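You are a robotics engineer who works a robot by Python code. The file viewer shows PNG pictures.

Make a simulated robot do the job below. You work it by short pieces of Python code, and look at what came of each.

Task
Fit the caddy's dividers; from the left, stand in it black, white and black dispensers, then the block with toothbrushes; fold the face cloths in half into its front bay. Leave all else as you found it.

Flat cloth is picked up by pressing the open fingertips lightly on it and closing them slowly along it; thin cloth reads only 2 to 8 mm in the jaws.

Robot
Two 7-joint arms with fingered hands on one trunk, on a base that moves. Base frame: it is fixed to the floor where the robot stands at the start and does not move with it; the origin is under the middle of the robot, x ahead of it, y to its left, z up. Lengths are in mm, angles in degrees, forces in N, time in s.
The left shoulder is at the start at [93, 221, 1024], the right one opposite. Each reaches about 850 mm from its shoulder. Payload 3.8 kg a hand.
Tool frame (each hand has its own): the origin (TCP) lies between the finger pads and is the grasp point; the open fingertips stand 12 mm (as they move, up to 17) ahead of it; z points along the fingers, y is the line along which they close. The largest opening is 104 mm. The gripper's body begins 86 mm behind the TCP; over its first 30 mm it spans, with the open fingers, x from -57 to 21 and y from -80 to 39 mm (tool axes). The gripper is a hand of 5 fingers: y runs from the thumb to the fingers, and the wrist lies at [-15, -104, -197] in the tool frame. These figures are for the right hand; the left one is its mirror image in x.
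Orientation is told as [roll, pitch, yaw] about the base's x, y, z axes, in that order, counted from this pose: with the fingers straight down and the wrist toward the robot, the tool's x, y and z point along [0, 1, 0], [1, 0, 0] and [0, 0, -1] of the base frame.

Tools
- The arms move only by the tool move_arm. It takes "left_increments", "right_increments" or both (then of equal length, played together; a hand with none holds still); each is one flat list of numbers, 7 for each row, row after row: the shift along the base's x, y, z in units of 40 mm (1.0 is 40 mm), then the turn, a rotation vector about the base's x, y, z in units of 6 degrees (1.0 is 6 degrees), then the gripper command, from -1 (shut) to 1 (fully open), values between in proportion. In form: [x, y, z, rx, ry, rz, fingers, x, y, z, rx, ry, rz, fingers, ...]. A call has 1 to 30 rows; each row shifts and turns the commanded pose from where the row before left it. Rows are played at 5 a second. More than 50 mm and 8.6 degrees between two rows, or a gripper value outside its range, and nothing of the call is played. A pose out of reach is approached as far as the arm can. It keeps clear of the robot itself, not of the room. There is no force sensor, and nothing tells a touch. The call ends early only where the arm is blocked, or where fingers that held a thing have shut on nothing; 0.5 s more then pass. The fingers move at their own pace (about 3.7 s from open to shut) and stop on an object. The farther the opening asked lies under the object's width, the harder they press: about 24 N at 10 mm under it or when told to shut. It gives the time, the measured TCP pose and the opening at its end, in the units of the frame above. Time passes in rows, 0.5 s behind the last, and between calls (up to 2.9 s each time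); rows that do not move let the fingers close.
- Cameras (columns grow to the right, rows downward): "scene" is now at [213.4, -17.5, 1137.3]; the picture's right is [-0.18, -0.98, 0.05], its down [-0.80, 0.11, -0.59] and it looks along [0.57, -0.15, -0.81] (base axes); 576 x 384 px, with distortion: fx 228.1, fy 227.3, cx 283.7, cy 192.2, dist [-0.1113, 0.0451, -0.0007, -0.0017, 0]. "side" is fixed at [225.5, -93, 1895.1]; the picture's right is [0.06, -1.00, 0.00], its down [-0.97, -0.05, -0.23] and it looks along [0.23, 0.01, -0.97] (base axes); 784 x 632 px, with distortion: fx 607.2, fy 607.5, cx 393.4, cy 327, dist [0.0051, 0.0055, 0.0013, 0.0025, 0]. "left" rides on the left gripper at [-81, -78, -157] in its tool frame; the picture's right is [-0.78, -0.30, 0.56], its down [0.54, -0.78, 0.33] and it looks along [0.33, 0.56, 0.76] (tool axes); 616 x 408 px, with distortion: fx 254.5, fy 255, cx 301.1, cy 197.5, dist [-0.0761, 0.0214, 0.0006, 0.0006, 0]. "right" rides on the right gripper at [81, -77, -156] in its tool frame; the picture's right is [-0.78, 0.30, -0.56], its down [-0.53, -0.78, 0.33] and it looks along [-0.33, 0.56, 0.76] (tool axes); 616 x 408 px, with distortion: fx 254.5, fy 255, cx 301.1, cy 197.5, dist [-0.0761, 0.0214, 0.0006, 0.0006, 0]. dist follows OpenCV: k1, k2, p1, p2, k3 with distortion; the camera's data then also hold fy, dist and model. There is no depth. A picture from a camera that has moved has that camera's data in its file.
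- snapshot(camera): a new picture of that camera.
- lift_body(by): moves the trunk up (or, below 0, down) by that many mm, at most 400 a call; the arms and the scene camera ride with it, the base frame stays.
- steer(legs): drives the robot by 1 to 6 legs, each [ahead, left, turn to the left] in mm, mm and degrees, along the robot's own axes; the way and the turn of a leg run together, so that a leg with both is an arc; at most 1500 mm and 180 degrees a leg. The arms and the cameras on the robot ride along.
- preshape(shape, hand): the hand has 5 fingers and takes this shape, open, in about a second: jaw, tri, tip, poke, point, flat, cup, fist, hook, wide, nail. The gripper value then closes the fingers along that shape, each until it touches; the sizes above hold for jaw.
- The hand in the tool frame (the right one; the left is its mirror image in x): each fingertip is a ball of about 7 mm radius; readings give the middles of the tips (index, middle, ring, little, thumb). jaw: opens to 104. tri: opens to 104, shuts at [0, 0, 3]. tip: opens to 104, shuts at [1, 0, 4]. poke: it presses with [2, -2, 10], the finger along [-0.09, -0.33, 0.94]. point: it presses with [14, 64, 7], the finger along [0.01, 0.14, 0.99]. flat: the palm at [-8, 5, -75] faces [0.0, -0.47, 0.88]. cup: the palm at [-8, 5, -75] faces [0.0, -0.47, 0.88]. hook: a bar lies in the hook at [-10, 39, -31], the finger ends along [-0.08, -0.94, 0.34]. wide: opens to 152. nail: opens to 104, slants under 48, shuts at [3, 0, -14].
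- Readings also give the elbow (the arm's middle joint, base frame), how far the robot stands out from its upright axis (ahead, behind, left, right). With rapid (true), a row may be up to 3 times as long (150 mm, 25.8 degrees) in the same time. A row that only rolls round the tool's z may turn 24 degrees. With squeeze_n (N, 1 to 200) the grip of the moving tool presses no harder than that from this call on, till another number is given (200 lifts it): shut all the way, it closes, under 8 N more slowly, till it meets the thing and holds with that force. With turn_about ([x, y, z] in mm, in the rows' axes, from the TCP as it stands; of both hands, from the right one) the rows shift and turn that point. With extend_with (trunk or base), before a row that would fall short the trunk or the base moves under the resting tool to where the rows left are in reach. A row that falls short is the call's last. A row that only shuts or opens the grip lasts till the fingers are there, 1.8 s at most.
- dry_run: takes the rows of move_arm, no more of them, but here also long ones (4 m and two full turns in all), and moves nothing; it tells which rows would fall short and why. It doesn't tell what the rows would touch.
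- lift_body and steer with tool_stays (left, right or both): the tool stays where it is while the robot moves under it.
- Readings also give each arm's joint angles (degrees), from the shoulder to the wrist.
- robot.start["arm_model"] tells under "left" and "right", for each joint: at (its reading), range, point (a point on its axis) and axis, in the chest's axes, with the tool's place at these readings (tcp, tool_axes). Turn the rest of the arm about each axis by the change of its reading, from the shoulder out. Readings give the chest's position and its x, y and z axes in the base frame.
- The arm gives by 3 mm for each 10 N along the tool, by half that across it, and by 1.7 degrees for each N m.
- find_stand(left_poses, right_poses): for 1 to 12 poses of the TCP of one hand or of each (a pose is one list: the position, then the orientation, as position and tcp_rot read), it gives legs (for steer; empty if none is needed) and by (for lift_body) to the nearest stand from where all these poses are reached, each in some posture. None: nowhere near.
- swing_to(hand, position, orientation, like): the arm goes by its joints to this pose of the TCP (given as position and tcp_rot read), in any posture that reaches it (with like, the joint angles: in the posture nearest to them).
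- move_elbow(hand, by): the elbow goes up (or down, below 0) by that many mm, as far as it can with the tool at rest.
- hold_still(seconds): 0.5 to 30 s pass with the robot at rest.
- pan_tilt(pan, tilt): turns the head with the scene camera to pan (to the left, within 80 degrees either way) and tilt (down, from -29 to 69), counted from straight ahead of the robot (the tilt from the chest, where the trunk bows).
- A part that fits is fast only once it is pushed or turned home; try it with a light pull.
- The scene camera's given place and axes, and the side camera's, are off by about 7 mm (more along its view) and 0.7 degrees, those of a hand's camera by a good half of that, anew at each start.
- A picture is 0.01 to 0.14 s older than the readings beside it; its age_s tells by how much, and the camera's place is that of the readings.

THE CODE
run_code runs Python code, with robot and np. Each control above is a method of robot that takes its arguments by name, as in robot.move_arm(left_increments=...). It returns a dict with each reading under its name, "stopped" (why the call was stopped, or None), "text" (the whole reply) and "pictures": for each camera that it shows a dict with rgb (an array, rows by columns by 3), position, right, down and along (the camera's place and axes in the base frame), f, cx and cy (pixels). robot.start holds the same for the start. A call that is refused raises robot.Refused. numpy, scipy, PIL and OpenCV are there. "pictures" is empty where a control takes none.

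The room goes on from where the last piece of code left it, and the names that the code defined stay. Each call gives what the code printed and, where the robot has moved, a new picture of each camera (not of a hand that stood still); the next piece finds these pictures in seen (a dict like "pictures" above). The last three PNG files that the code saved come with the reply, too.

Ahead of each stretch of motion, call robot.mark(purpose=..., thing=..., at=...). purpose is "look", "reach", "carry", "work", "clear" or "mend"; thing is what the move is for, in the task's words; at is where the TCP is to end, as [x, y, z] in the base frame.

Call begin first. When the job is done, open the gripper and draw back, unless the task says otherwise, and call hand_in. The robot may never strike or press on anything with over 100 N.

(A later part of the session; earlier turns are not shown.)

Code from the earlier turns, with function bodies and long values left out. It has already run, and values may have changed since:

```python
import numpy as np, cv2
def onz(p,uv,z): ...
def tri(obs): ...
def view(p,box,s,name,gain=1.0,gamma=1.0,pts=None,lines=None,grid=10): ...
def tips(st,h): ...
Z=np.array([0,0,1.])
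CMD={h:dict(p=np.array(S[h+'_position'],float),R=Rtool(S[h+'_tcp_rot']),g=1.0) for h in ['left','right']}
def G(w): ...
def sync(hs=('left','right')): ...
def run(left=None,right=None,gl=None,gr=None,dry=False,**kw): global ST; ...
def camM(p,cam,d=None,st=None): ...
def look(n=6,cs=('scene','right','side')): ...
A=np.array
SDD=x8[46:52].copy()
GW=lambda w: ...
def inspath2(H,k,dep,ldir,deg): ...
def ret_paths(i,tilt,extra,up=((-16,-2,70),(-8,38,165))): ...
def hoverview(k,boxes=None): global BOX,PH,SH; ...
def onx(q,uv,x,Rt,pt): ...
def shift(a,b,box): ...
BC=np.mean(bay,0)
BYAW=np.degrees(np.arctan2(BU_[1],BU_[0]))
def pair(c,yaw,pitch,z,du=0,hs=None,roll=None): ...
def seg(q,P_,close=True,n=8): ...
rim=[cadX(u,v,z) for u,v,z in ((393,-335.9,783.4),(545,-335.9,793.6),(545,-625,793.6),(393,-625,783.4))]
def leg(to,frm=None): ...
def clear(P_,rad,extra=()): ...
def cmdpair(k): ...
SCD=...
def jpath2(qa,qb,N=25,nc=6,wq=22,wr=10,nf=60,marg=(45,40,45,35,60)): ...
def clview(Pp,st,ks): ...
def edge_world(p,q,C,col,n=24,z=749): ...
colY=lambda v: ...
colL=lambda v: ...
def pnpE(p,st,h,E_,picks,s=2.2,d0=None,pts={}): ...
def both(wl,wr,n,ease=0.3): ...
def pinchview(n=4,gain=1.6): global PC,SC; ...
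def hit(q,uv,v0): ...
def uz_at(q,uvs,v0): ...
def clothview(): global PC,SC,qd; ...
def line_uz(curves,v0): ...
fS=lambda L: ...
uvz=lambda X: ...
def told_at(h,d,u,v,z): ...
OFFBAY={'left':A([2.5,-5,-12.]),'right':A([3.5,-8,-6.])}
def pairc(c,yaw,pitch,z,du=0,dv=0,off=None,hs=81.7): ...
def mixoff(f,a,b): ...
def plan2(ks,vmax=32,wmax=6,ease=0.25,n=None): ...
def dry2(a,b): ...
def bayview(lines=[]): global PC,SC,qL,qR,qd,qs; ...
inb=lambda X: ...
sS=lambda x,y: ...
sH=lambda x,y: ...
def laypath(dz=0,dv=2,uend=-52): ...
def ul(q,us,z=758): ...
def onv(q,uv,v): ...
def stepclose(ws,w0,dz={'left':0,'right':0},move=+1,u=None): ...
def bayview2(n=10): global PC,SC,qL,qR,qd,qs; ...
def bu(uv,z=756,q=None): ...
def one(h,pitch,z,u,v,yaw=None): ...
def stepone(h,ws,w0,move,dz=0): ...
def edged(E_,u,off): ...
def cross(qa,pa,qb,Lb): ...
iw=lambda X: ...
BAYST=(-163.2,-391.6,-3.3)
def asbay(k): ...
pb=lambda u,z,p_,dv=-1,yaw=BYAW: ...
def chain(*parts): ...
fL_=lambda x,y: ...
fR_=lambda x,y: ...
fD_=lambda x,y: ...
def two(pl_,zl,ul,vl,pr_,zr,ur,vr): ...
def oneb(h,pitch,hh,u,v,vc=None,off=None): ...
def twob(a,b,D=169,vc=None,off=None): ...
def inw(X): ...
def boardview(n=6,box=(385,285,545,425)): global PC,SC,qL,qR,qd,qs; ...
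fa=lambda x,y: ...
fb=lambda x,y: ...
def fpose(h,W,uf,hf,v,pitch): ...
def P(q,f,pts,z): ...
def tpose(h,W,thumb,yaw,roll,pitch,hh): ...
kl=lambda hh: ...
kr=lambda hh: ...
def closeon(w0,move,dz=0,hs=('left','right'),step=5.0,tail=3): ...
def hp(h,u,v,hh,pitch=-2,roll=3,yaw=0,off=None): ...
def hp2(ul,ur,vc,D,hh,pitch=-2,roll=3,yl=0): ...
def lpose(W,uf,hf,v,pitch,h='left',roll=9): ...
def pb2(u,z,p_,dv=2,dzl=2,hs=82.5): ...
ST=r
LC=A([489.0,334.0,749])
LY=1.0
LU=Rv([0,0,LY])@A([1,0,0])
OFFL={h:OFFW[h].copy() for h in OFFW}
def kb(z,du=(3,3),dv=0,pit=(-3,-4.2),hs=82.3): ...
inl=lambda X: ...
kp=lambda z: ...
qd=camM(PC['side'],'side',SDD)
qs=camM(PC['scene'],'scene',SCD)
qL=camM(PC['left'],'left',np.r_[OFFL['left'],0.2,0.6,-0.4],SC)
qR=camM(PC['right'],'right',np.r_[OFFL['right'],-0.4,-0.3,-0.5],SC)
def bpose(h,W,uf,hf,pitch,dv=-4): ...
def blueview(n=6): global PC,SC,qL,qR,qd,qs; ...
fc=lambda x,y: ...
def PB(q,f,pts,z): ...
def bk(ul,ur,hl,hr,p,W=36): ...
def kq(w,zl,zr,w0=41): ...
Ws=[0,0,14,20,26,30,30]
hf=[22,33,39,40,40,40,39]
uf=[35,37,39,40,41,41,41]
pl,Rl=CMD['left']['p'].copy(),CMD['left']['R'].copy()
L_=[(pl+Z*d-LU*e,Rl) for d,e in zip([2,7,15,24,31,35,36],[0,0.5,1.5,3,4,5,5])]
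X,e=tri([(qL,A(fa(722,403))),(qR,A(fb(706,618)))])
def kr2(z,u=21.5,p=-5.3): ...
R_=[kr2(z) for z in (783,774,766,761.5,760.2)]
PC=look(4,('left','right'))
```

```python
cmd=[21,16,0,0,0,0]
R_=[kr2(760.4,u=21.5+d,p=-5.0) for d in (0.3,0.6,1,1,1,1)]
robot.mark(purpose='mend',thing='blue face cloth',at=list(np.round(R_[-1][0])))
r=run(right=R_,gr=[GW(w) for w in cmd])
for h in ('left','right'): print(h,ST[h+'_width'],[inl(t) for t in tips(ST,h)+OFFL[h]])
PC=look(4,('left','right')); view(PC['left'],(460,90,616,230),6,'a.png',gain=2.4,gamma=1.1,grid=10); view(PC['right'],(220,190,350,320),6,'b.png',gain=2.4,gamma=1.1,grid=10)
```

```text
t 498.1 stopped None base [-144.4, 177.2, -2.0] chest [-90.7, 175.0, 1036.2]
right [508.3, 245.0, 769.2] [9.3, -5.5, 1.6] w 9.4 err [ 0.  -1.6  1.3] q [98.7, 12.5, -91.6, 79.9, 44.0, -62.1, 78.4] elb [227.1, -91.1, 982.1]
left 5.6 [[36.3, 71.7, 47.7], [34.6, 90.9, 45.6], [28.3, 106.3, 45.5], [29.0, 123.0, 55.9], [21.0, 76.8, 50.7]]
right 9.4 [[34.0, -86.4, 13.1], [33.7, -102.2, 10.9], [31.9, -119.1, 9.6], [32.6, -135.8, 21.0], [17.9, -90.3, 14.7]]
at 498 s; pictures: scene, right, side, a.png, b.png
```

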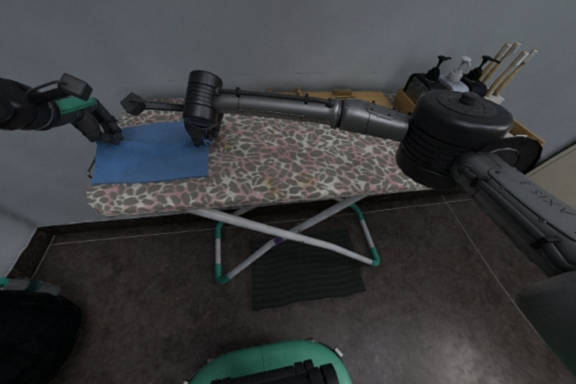

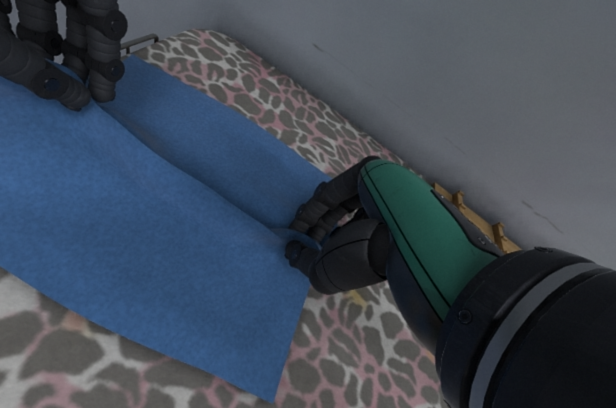

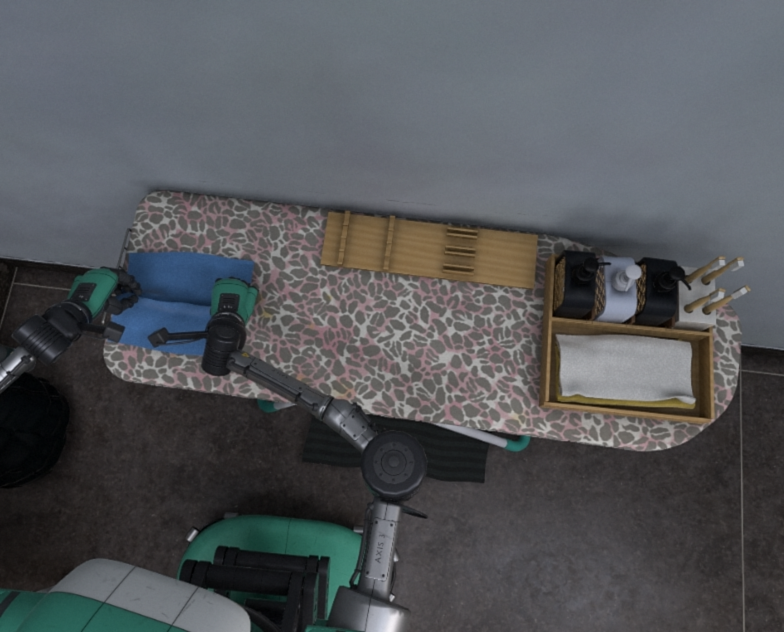

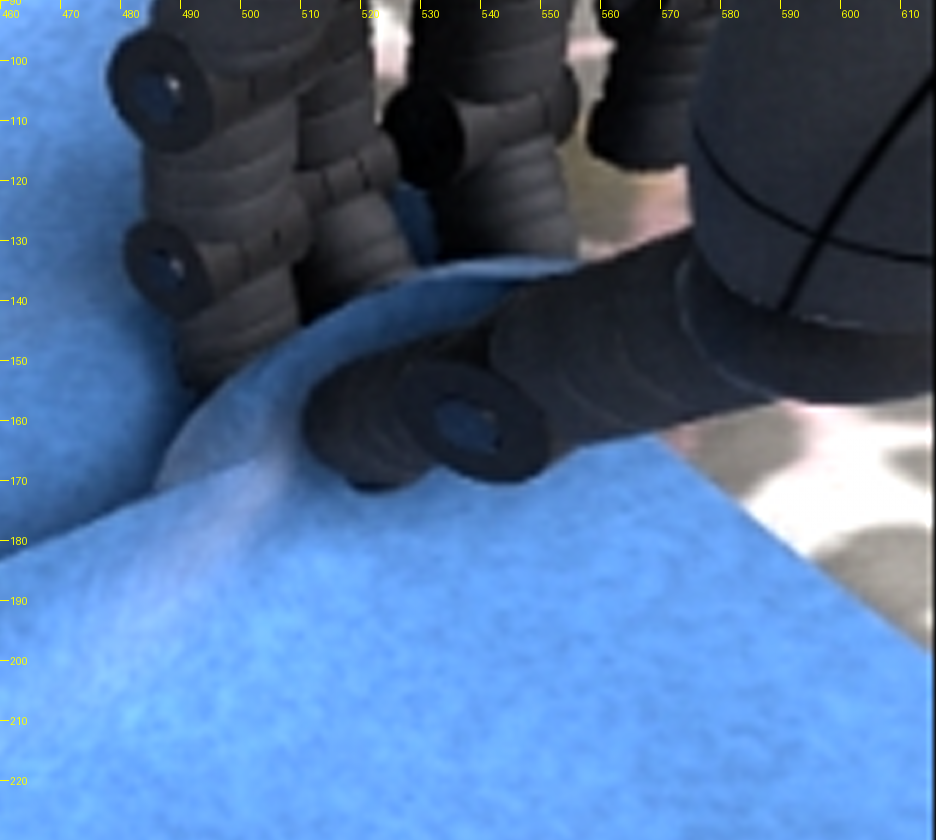

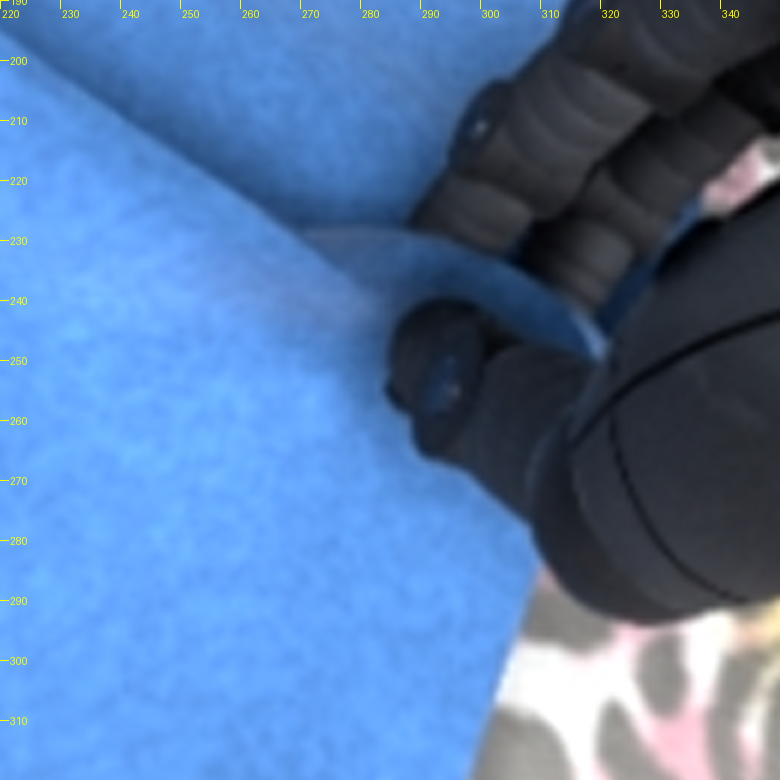

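```python
HB=85.3
kc=asbay(pairc(BC,BYAW,-18,938,du=8,dv=-2,hs=HB))
k_a=pairc(LC,LY,-7,825,du=22,dv=-6,off=OFFL,hs=HB); k_b=pairc(LC,LY,-11,895,du=16,dv=-25,off=OFFL,hs=HB); k_c=pairc(LC,LY,-15,930,du=0,dv=-120,off=OFFL,hs=HB)
a,b=plan2([k_a,k_b,k_c,kc],vmax=30,ease=0.3); print(len(a))
robot.mark(purpose='carry',thing='blue face cloth',at=list(np.round(b[-1][0])))
r=run(left=a,right=b,gl=[-1]*len(a),gr=[-1]*len(a))
PC=look(3,('left','right','scene','side')); SC=ST; qd=camM(PC['side'],'side',SDD); qs=camM(PC['scene'],'scene',SCD)
qL=camM(PC['left'],'left',np.r_[OFFBAY['left'],0.2,0.6,-0.4],SC); qR=camM(PC['right'],'right',np.r_[OFFBAY['right'],-0.4,-0.3,-0.5],SC)
view(qL,(230,20,616,408),2.6,'a.png',gain=2.0,gamma=0.9,grid=20); view(qR,(0,20,386,408),2.6,'b.png',gain=2.0,gamma=0.9,grid=20)
view(qs,(170,20,370,180),6,'c.png',gain=1.8,gamma=0.8,grid=20)
```

```text
20
t 502.7 stopped None base [-144.4, 177.2, -2.0] chest [-90.1, 174.9, 1035.1]
left [462.6, 156.3, 949.3] [-8.7, -18.1, -1.4] w 4.9 err [ 1.  -1.5 -0.7] q [108.4, 32.3, -78.6, 110.2, 43.1, -80.7, 79.9] elb [221.9, 517.0, 1035.9]
right [457.6, -11.4, 944.0] [9.2, -18.3, -0.6] w 6.1 err [ 0.3 -1.6  0. ] q [109.5, 63.9, -80.4, 119.7, 54.1, -61.9, 64.3] elb [85.7, -302.1, 1035.0]
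at 504 s; pictures: scene, right, left, side, a.png, b.png, c.png
```

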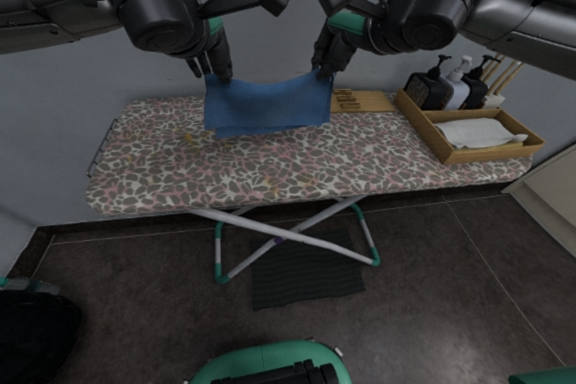

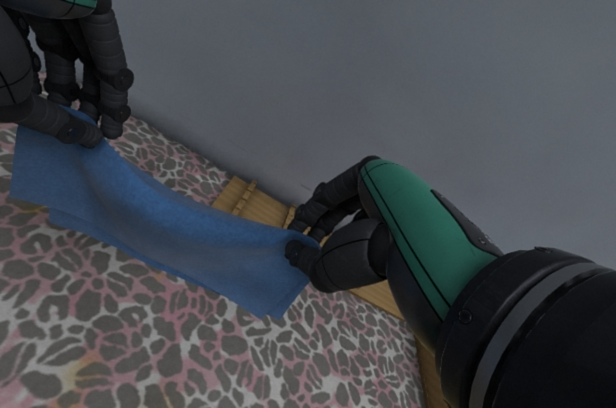

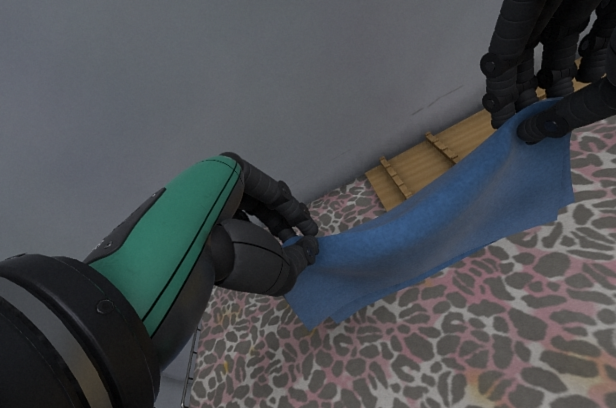

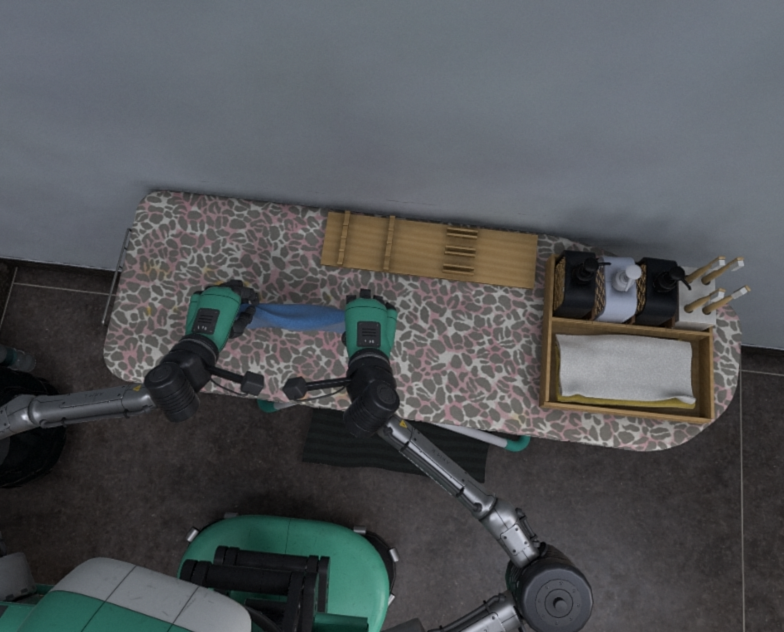

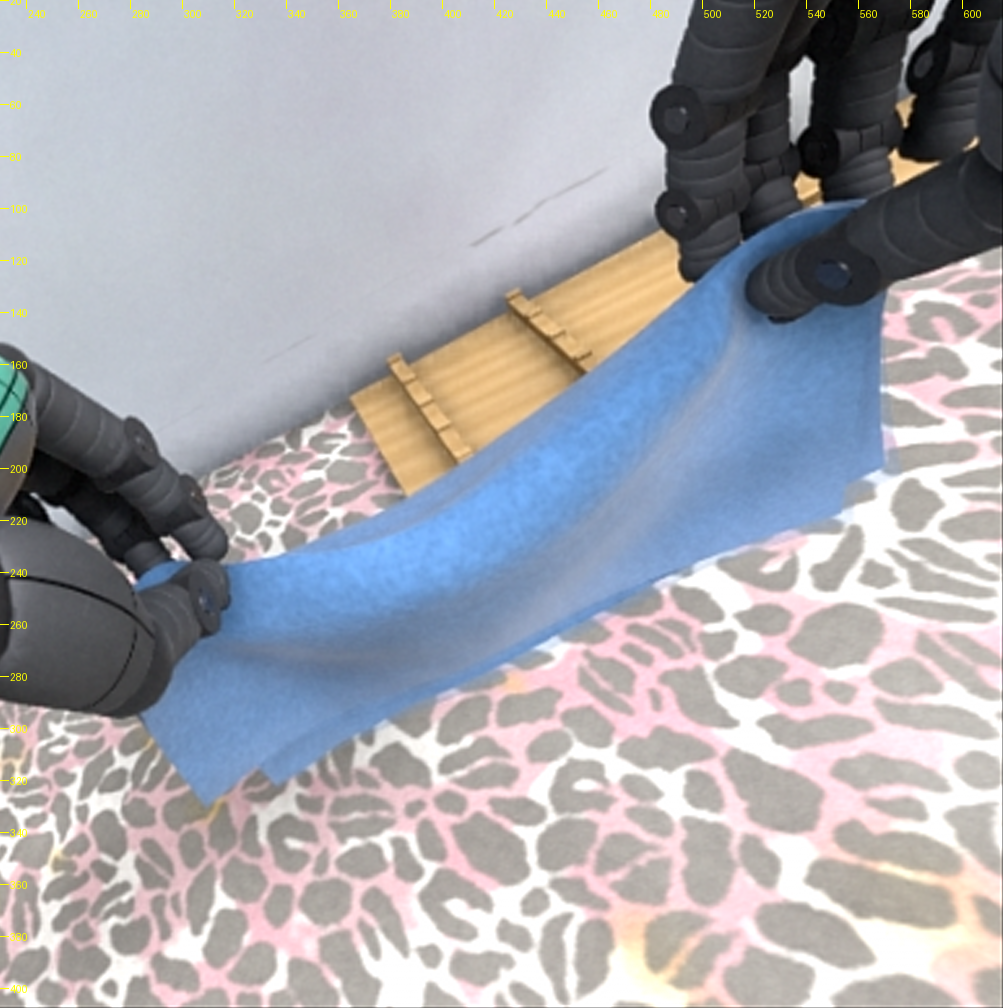

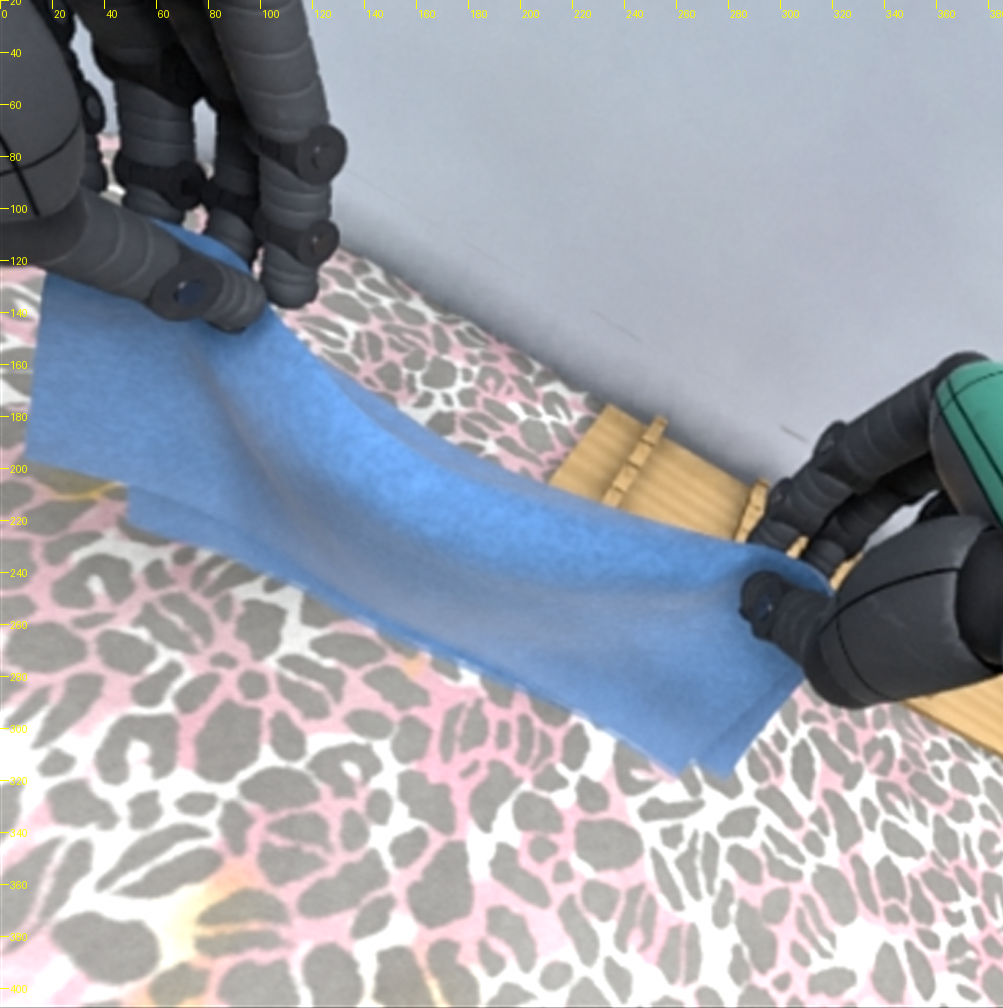

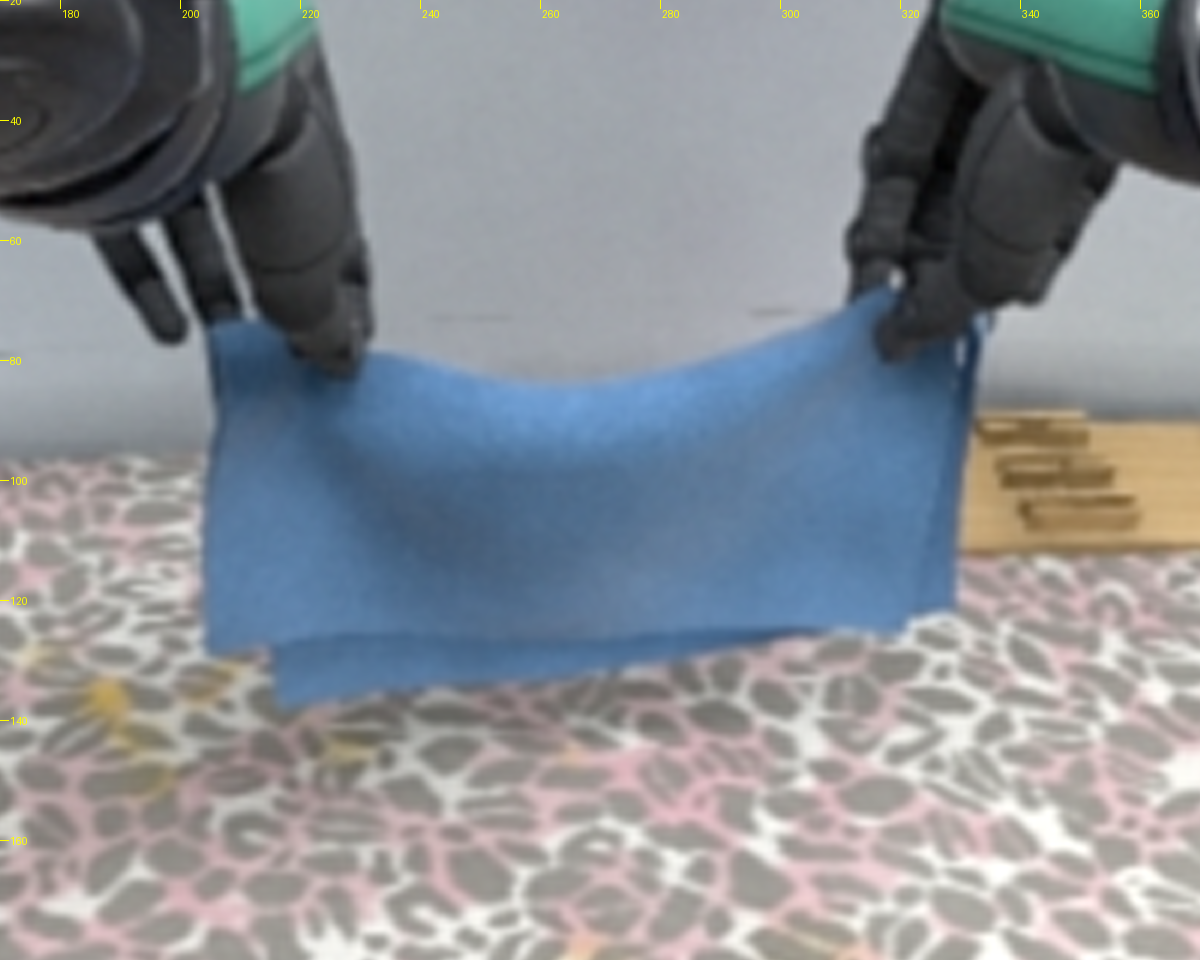

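```python
PC=look(4,('left','right','scene')); SC=ST; qs=camM(PC['scene'],'scene',SCD)
qL=camM(PC['left'],'left',np.r_[OFFBAY['left'],0.2,0.6,-0.4],SC); qR=camM(PC['right'],'right',np.r_[OFFBAY['right'],-0.4,-0.3,-0.5],SC)
view(qL,(230,20,616,408),2.6,'a.png',gain=2.0,gamma=0.9,grid=20); view(qR,(0,20,386,408),2.6,'b.png',gain=2.0,gamma=0.9,grid=20)
view(qs,(170,20,370,180),6,'c.png',gain=1.8,gamma=0.8,grid=20)
fs=lambda x,y:(170+x/6,20+y/6)
for nm,ob in {'FL':[(qs,fs(207,654)),(qL,fa(207,807)),(qR,fb(27,457))],'RL':[(qs,fs(280,709)),(qL,fa(275,785)),(qR,fb(128,524))],'FR':[(qs,fs(903,632)),(qL,fa(842,508)),(qR,fb(680,777))],'RR':[(qs,fs(957,608)),(qL,fa(884,468)),(qR,fb(730,777))]}.items():
    X,e=tri([(q,A(u)) for q,u in ob]); print(nm,np.round(X,1),e)
for h in ('left','right'): print(h,A(ST[h+'_position'])+OFFBAY[h])
```

```text
FL [450.1 202.9 841.3] [array([0.4, 0.4]), array([-0.1, -1. ]), array([-1.8, -0.6])]
RL [462.9 185.5 804.5] [array([-0.1,  0.1]), array([ 1.1, -0.3]), array([-0.8, -0.9])]
FR [454.8 -44.4 820. ] [array([-0.2,  0.1]), array([1.8, 0.7]), array([ 0.5, -1.3])]
RR [459.9 -64.6 824.3] [array([-1.2,  0.5]), array([ 3.3, -1.7]), array([ 0.5, -0.2])]
left [465.1 151.3 937.3]
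right [461.1 -19.4 938. ]
at 504 s; pictures: a.png, b.png, c.png
```

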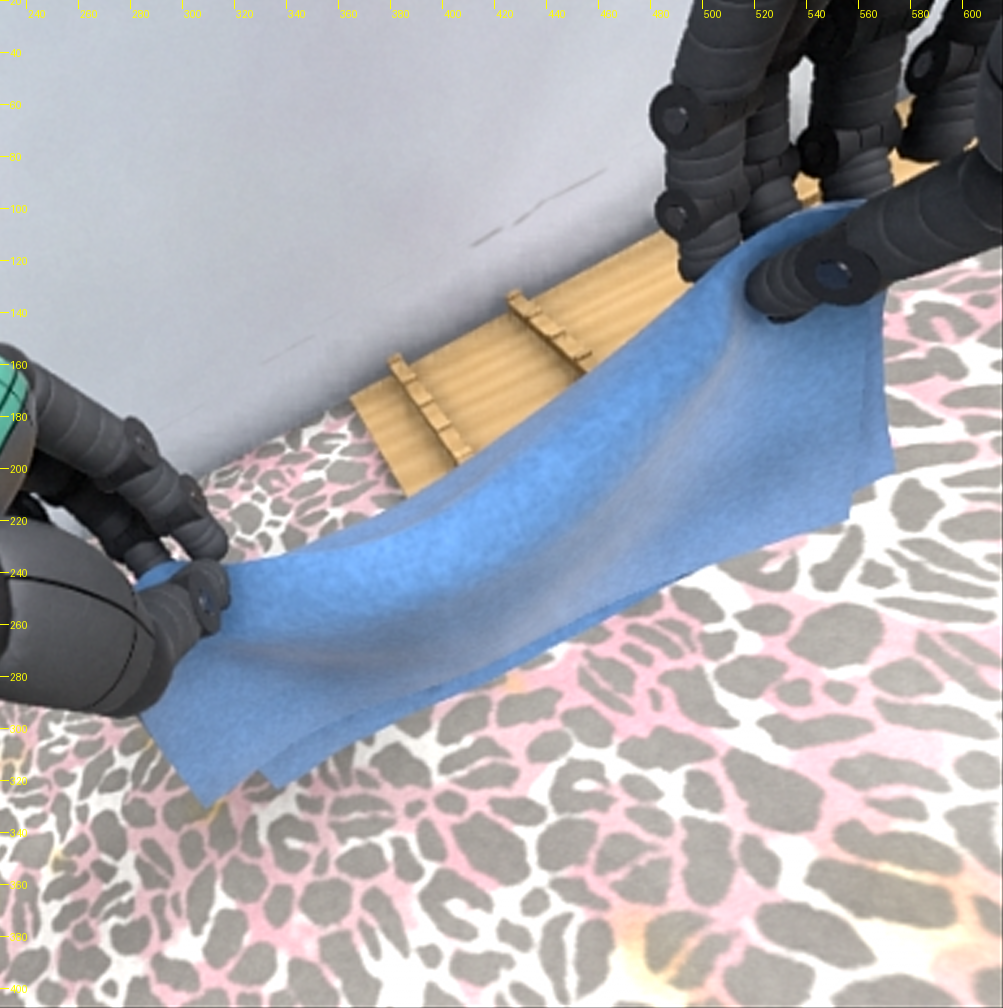

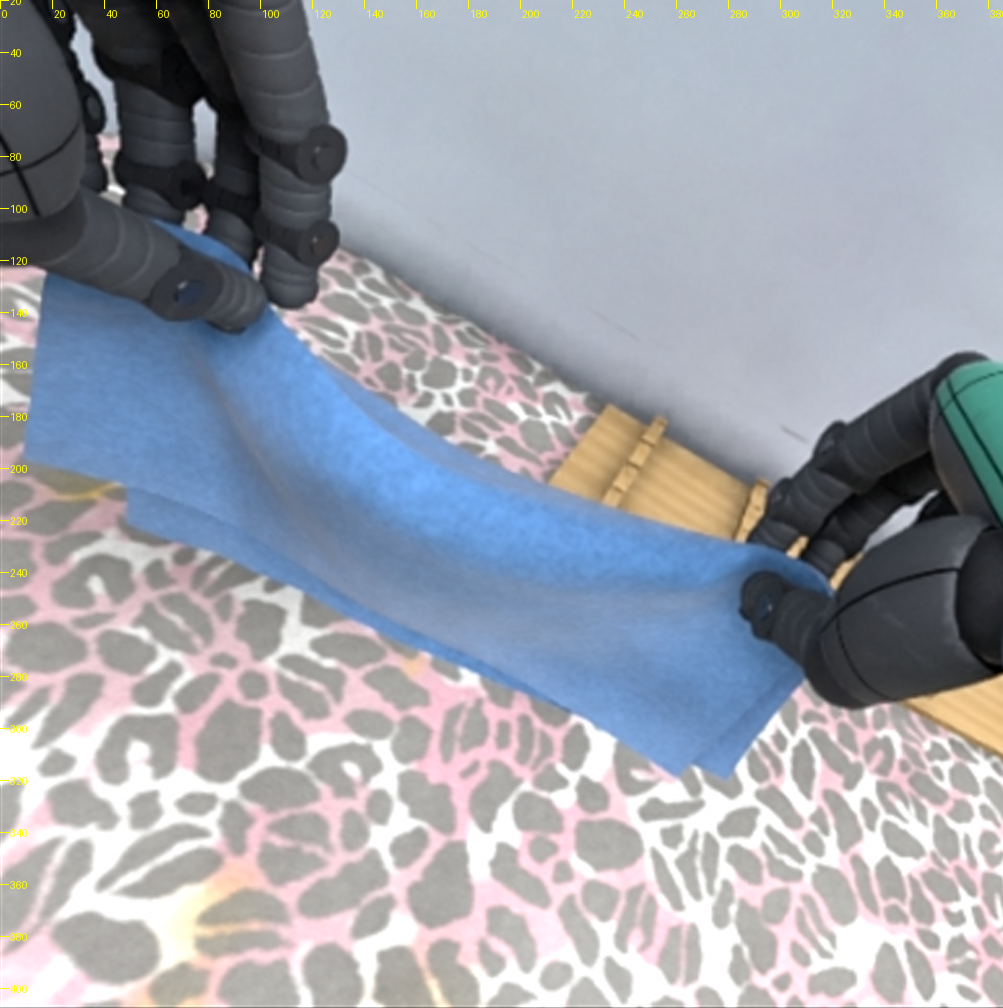

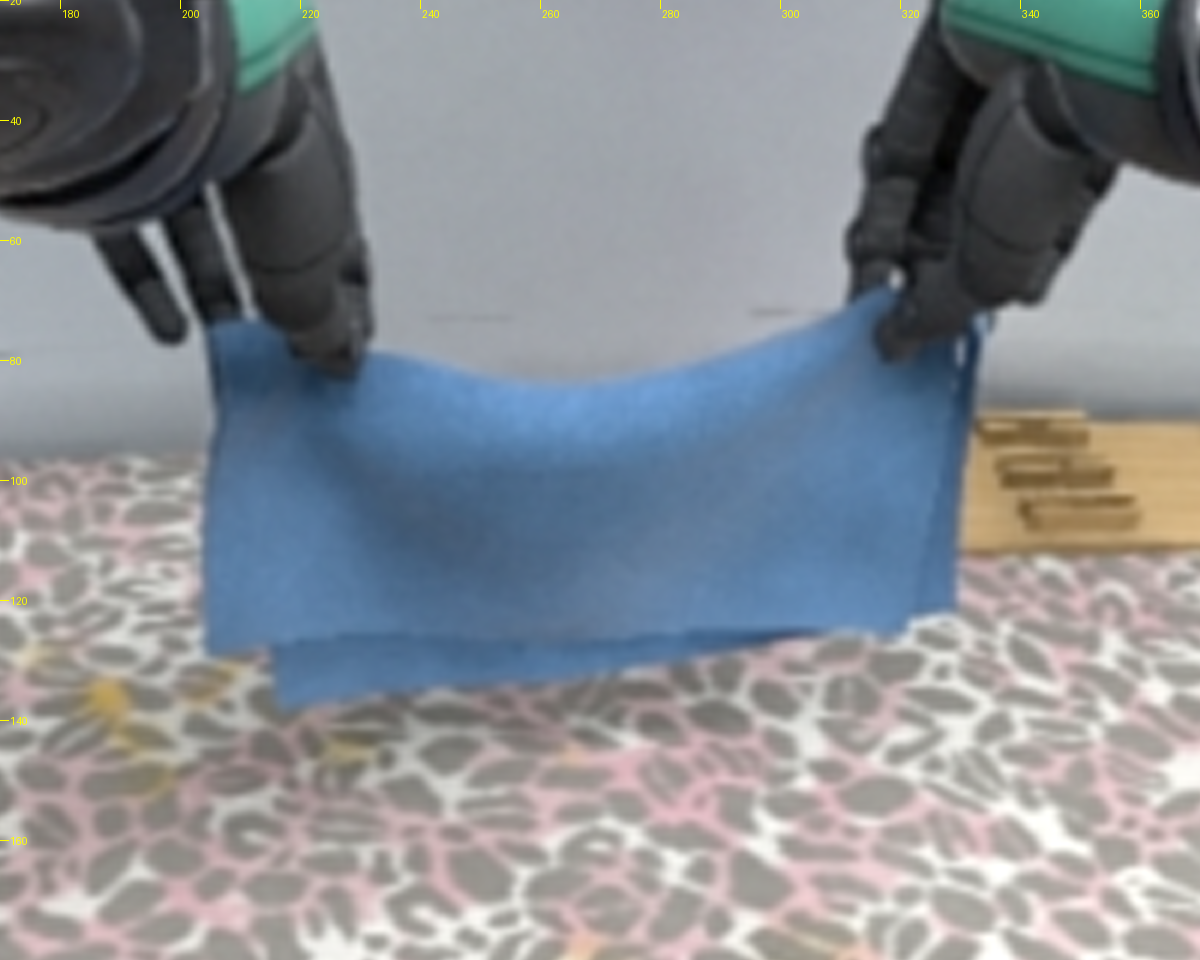

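```python
lg=leg(BAYST); print(lg)
robot.mark(purpose='carry',thing='blue face cloth',at=[440,-512,938])
r=robot.steer(legs=[lg]); ST=r; sync(); print(r['stopped'],r['robot x, y, heading'],r['left_width'],r['right_width'],r['time_s'])
for h in ('left','right'): print(h,inb(A(ST[h+'_position'])+OFFBAY[h]),ST[h+'_tcp_rot'])
_=look(3,('side',)); bayview()
view(qs,(170,20,370,200),6,'c.png',gain=1.8,gamma=0.8,grid=20,lines=[seg(qs,rim)])
```

```text
[7.518584361584287, -569.0731465170755, -1.2999999999999998]
None [-165.3, -384.2, -3.3] 4.8 6.1 507.2
left [9.9, 91.2, 937.4] [-8.8, -18.1, -2.6]
right [8.6, -79.5, 938.1] [9.1, -18.3, -1.8]
at 508 s; pictures: scene, right, left, side, a.png, b.png, c.png
```

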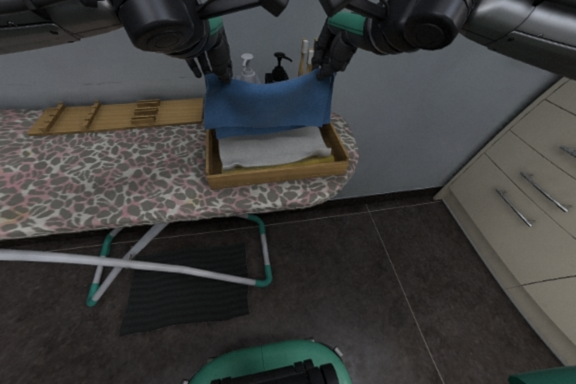

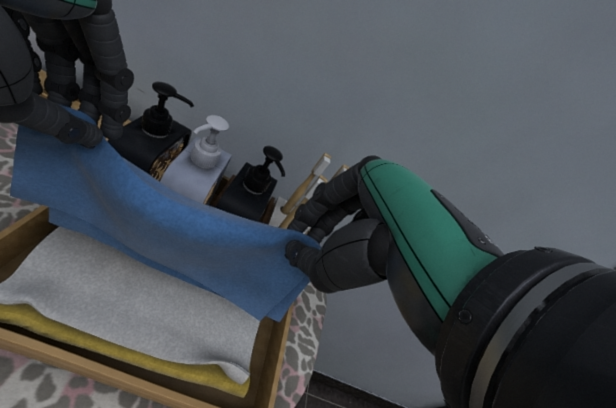

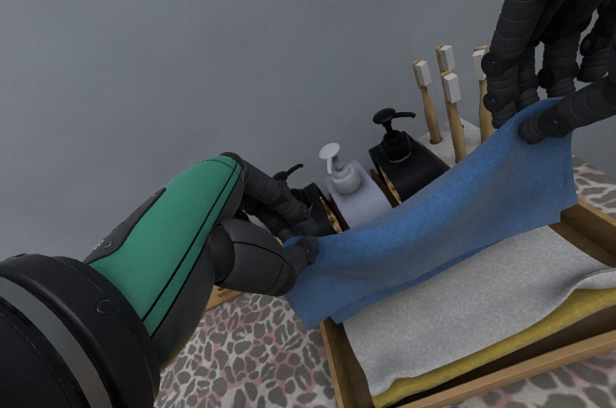

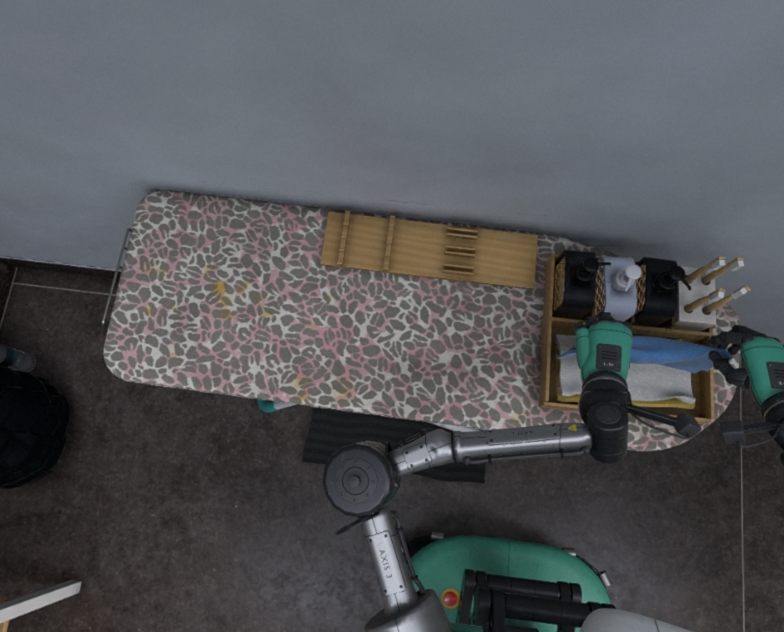

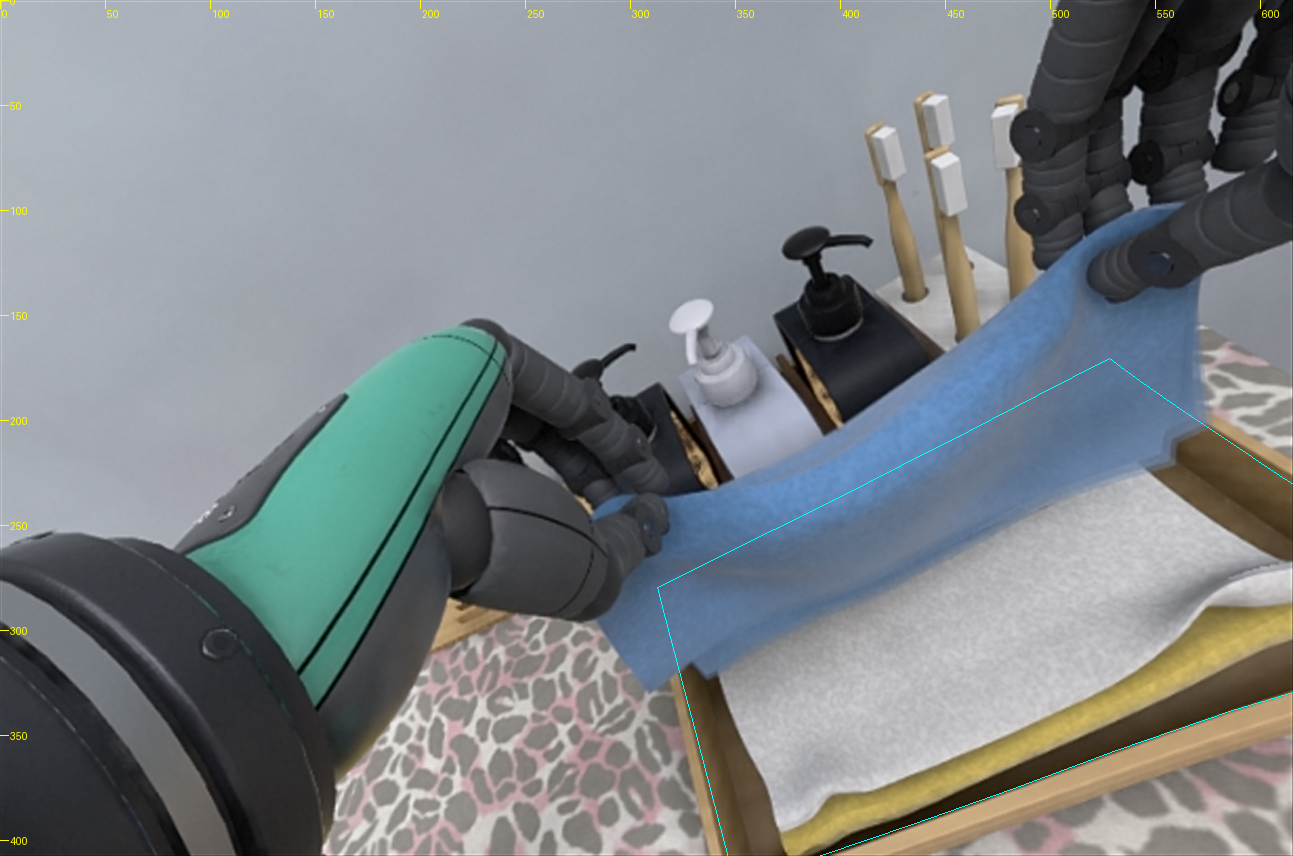

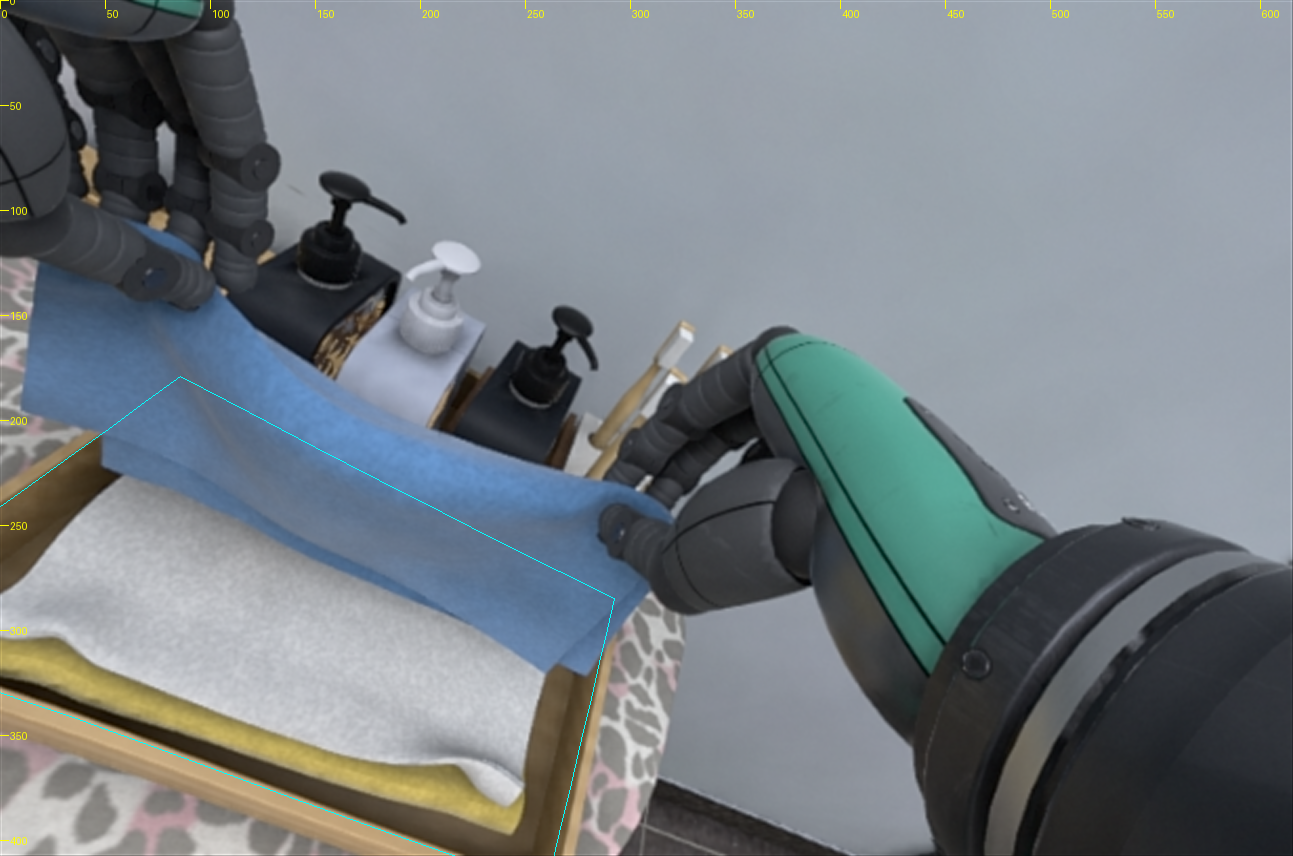

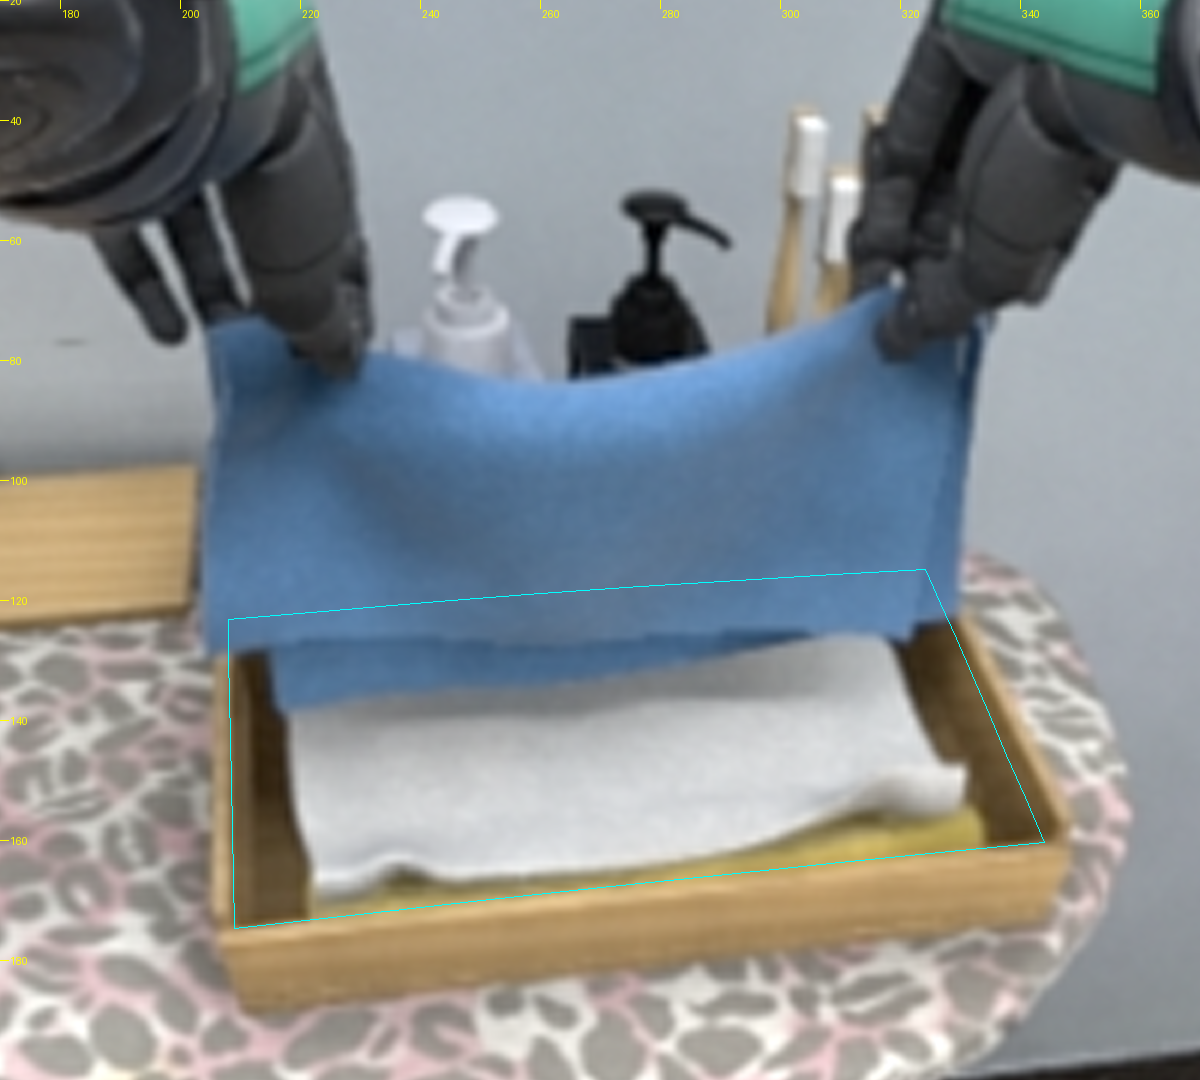

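```python
g=lambda x,y:(x/2.1,y/2.1)
for nm,ob in {'lip inner':[(qs,fs(880,778)),(qL,g(1200,600)),(qR,g(462,759))],'lip end top':[(qs,fs(965,764)),(qR,g(523,785))],'left notch':[(qs,fs(398,856)),(qL,g(826,793)),(qR,g(62,636))],'left end':[(qs,fs(313,890)),(qL,g(780,826))]}.items():
    X,e=tri([(q,A(u)) for q,u in ob]); print(nm,inb(X),e)
for z in (772,778,784):
    print(z,[inb(onz(qs,fs(*p),z)) for p in [(550,876),(700,860)]],[inb(onz(qL,g(*p),z)) for p in [(950,760),(1080,698)]],[inb(onz(qR,g(*p),z)) for p in [(200,700),(320,752)]],[inb(onz(qd,p,z)) for p in [(615,399.5),(645,400.5)]])
```

```text
lip inner [-41.4, -86.0, 788.3] [array([-1.7,  0.4]), array([ 4. , -2.3]), array([0.1, 0.8])]
lip end top [-44.5, -118.4, 795.9] [array([-1.,  0.]), array([1.8, 1.4])]
left notch [-55.1, 88.5, 786.8] [array([-0.1,  0.3]), array([ 2. , -1.9]), array([-3.3, -0.7])]
left end [-60.5, 118.0, 780.7] [array([0.2, 0. ]), array([-0.4,  0. ])]
772 [[-57.9, 36.0, 772.0], [-57.7, -19.1, 772.0]] [[-57.8, 36.3, 772.0], [-54.1, -24.2, 772.0]] [[-53.7, 30.6, 772.0], [-55.0, -25.8, 772.0]] [[-57.7, 17.3, 772.0], [-53.9, -37.3, 772.0]]
778 [[-63.2, 36.7, 778.0], [-63.1, -17.5, 778.0]] [[-58.9, 36.3, 778.0], [-55.3, -23.1, 778.0]] [[-55.2, 29.6, 778.0], [-56.4, -25.7, 778.0]] [[-58.6, 19.4, 778.0], [-54.8, -34.9, 778.0]]
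784 [[-68.6, 37.3, 784.0], [-68.4, -15.9, 784.0]] [[-60.1, 36.2, 784.0], [-56.5, -21.9, 784.0]] [[-56.6, 28.5, 784.0], [-57.8, -25.6, 784.0]] [[-59.5, 21.5, 784.0], [-55.7, -32.5, 784.0]]
at 508 s; pictures: none, as the robot has not moved
```

```python
def bb(l,r_,p=-6,dv=-3,D=171):
    s=np.sqrt(D*D-(l[0]-r_[0])**2-(l[1]-r_[1])**2)/2
    return {'left':one('left',p,l[1],l[0],dv+s),'right':one('right',p,r_[1],r_[0],dv-s)}
h1=[bb((-30,934),(-30,928),-11,1),bb((-56,923),(-56,913))]
h2=[bb((-49,907),(-50,899)),bb((-39,893),(-40,888)),bb((-37,876),(-32,881)),bb((-26,864),(-20,870))]
a1,b1=plan2(h1,vmax=16,ease=0.4); n1=len(a1)
a,b=chain((h1,dict(vmax=16,ease=0.4)),(h2,dict(vmax=9,ease=0.15)))
a=a[:n1]+[a[n1-1]]*4+a[n1:]; b=b[:n1]+[b[n1-1]]*4+b[n1:]; print(len(a))
robot.mark(purpose='carry',thing='blue face cloth',at=list(np.round(b[-1][0])))
r=run(left=a,right=b,gl=[-1]*len(a),gr=[-1]*len(a))
bayview2(5)
view(qs,(180,70,370,200),6.5,'c.png',gain=1.8,gamma=0.8,grid=20)
```

```text
22
t 513.0 stopped None base [-165.3, -384.1, -3.3] chest [-108.6, -386.9, 1036.0]
left [407.6, -424.6, 876.0] [-8.8, -5.8, -2.7] w 4.5 err [-0.6 -0.4  0. ] q [102.1, 31.3, -79.5, 110.8, 48.3, -82.6, 81.6] elb [213.0, -57.0, 1007.1]
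right [405.6, -593.2, 876.0] [9.4, -6.2, -1.7] w 6.2 err [-0.4 -1.1  0. ] q [104.0, 65.3, -81.1, 119.5, 60.7, -63.8, 61.1] elb [51.0, -870.9, 1020.9]
at 513 s; pictures: scene, right, left, side, a.png, b.png, c.png
```

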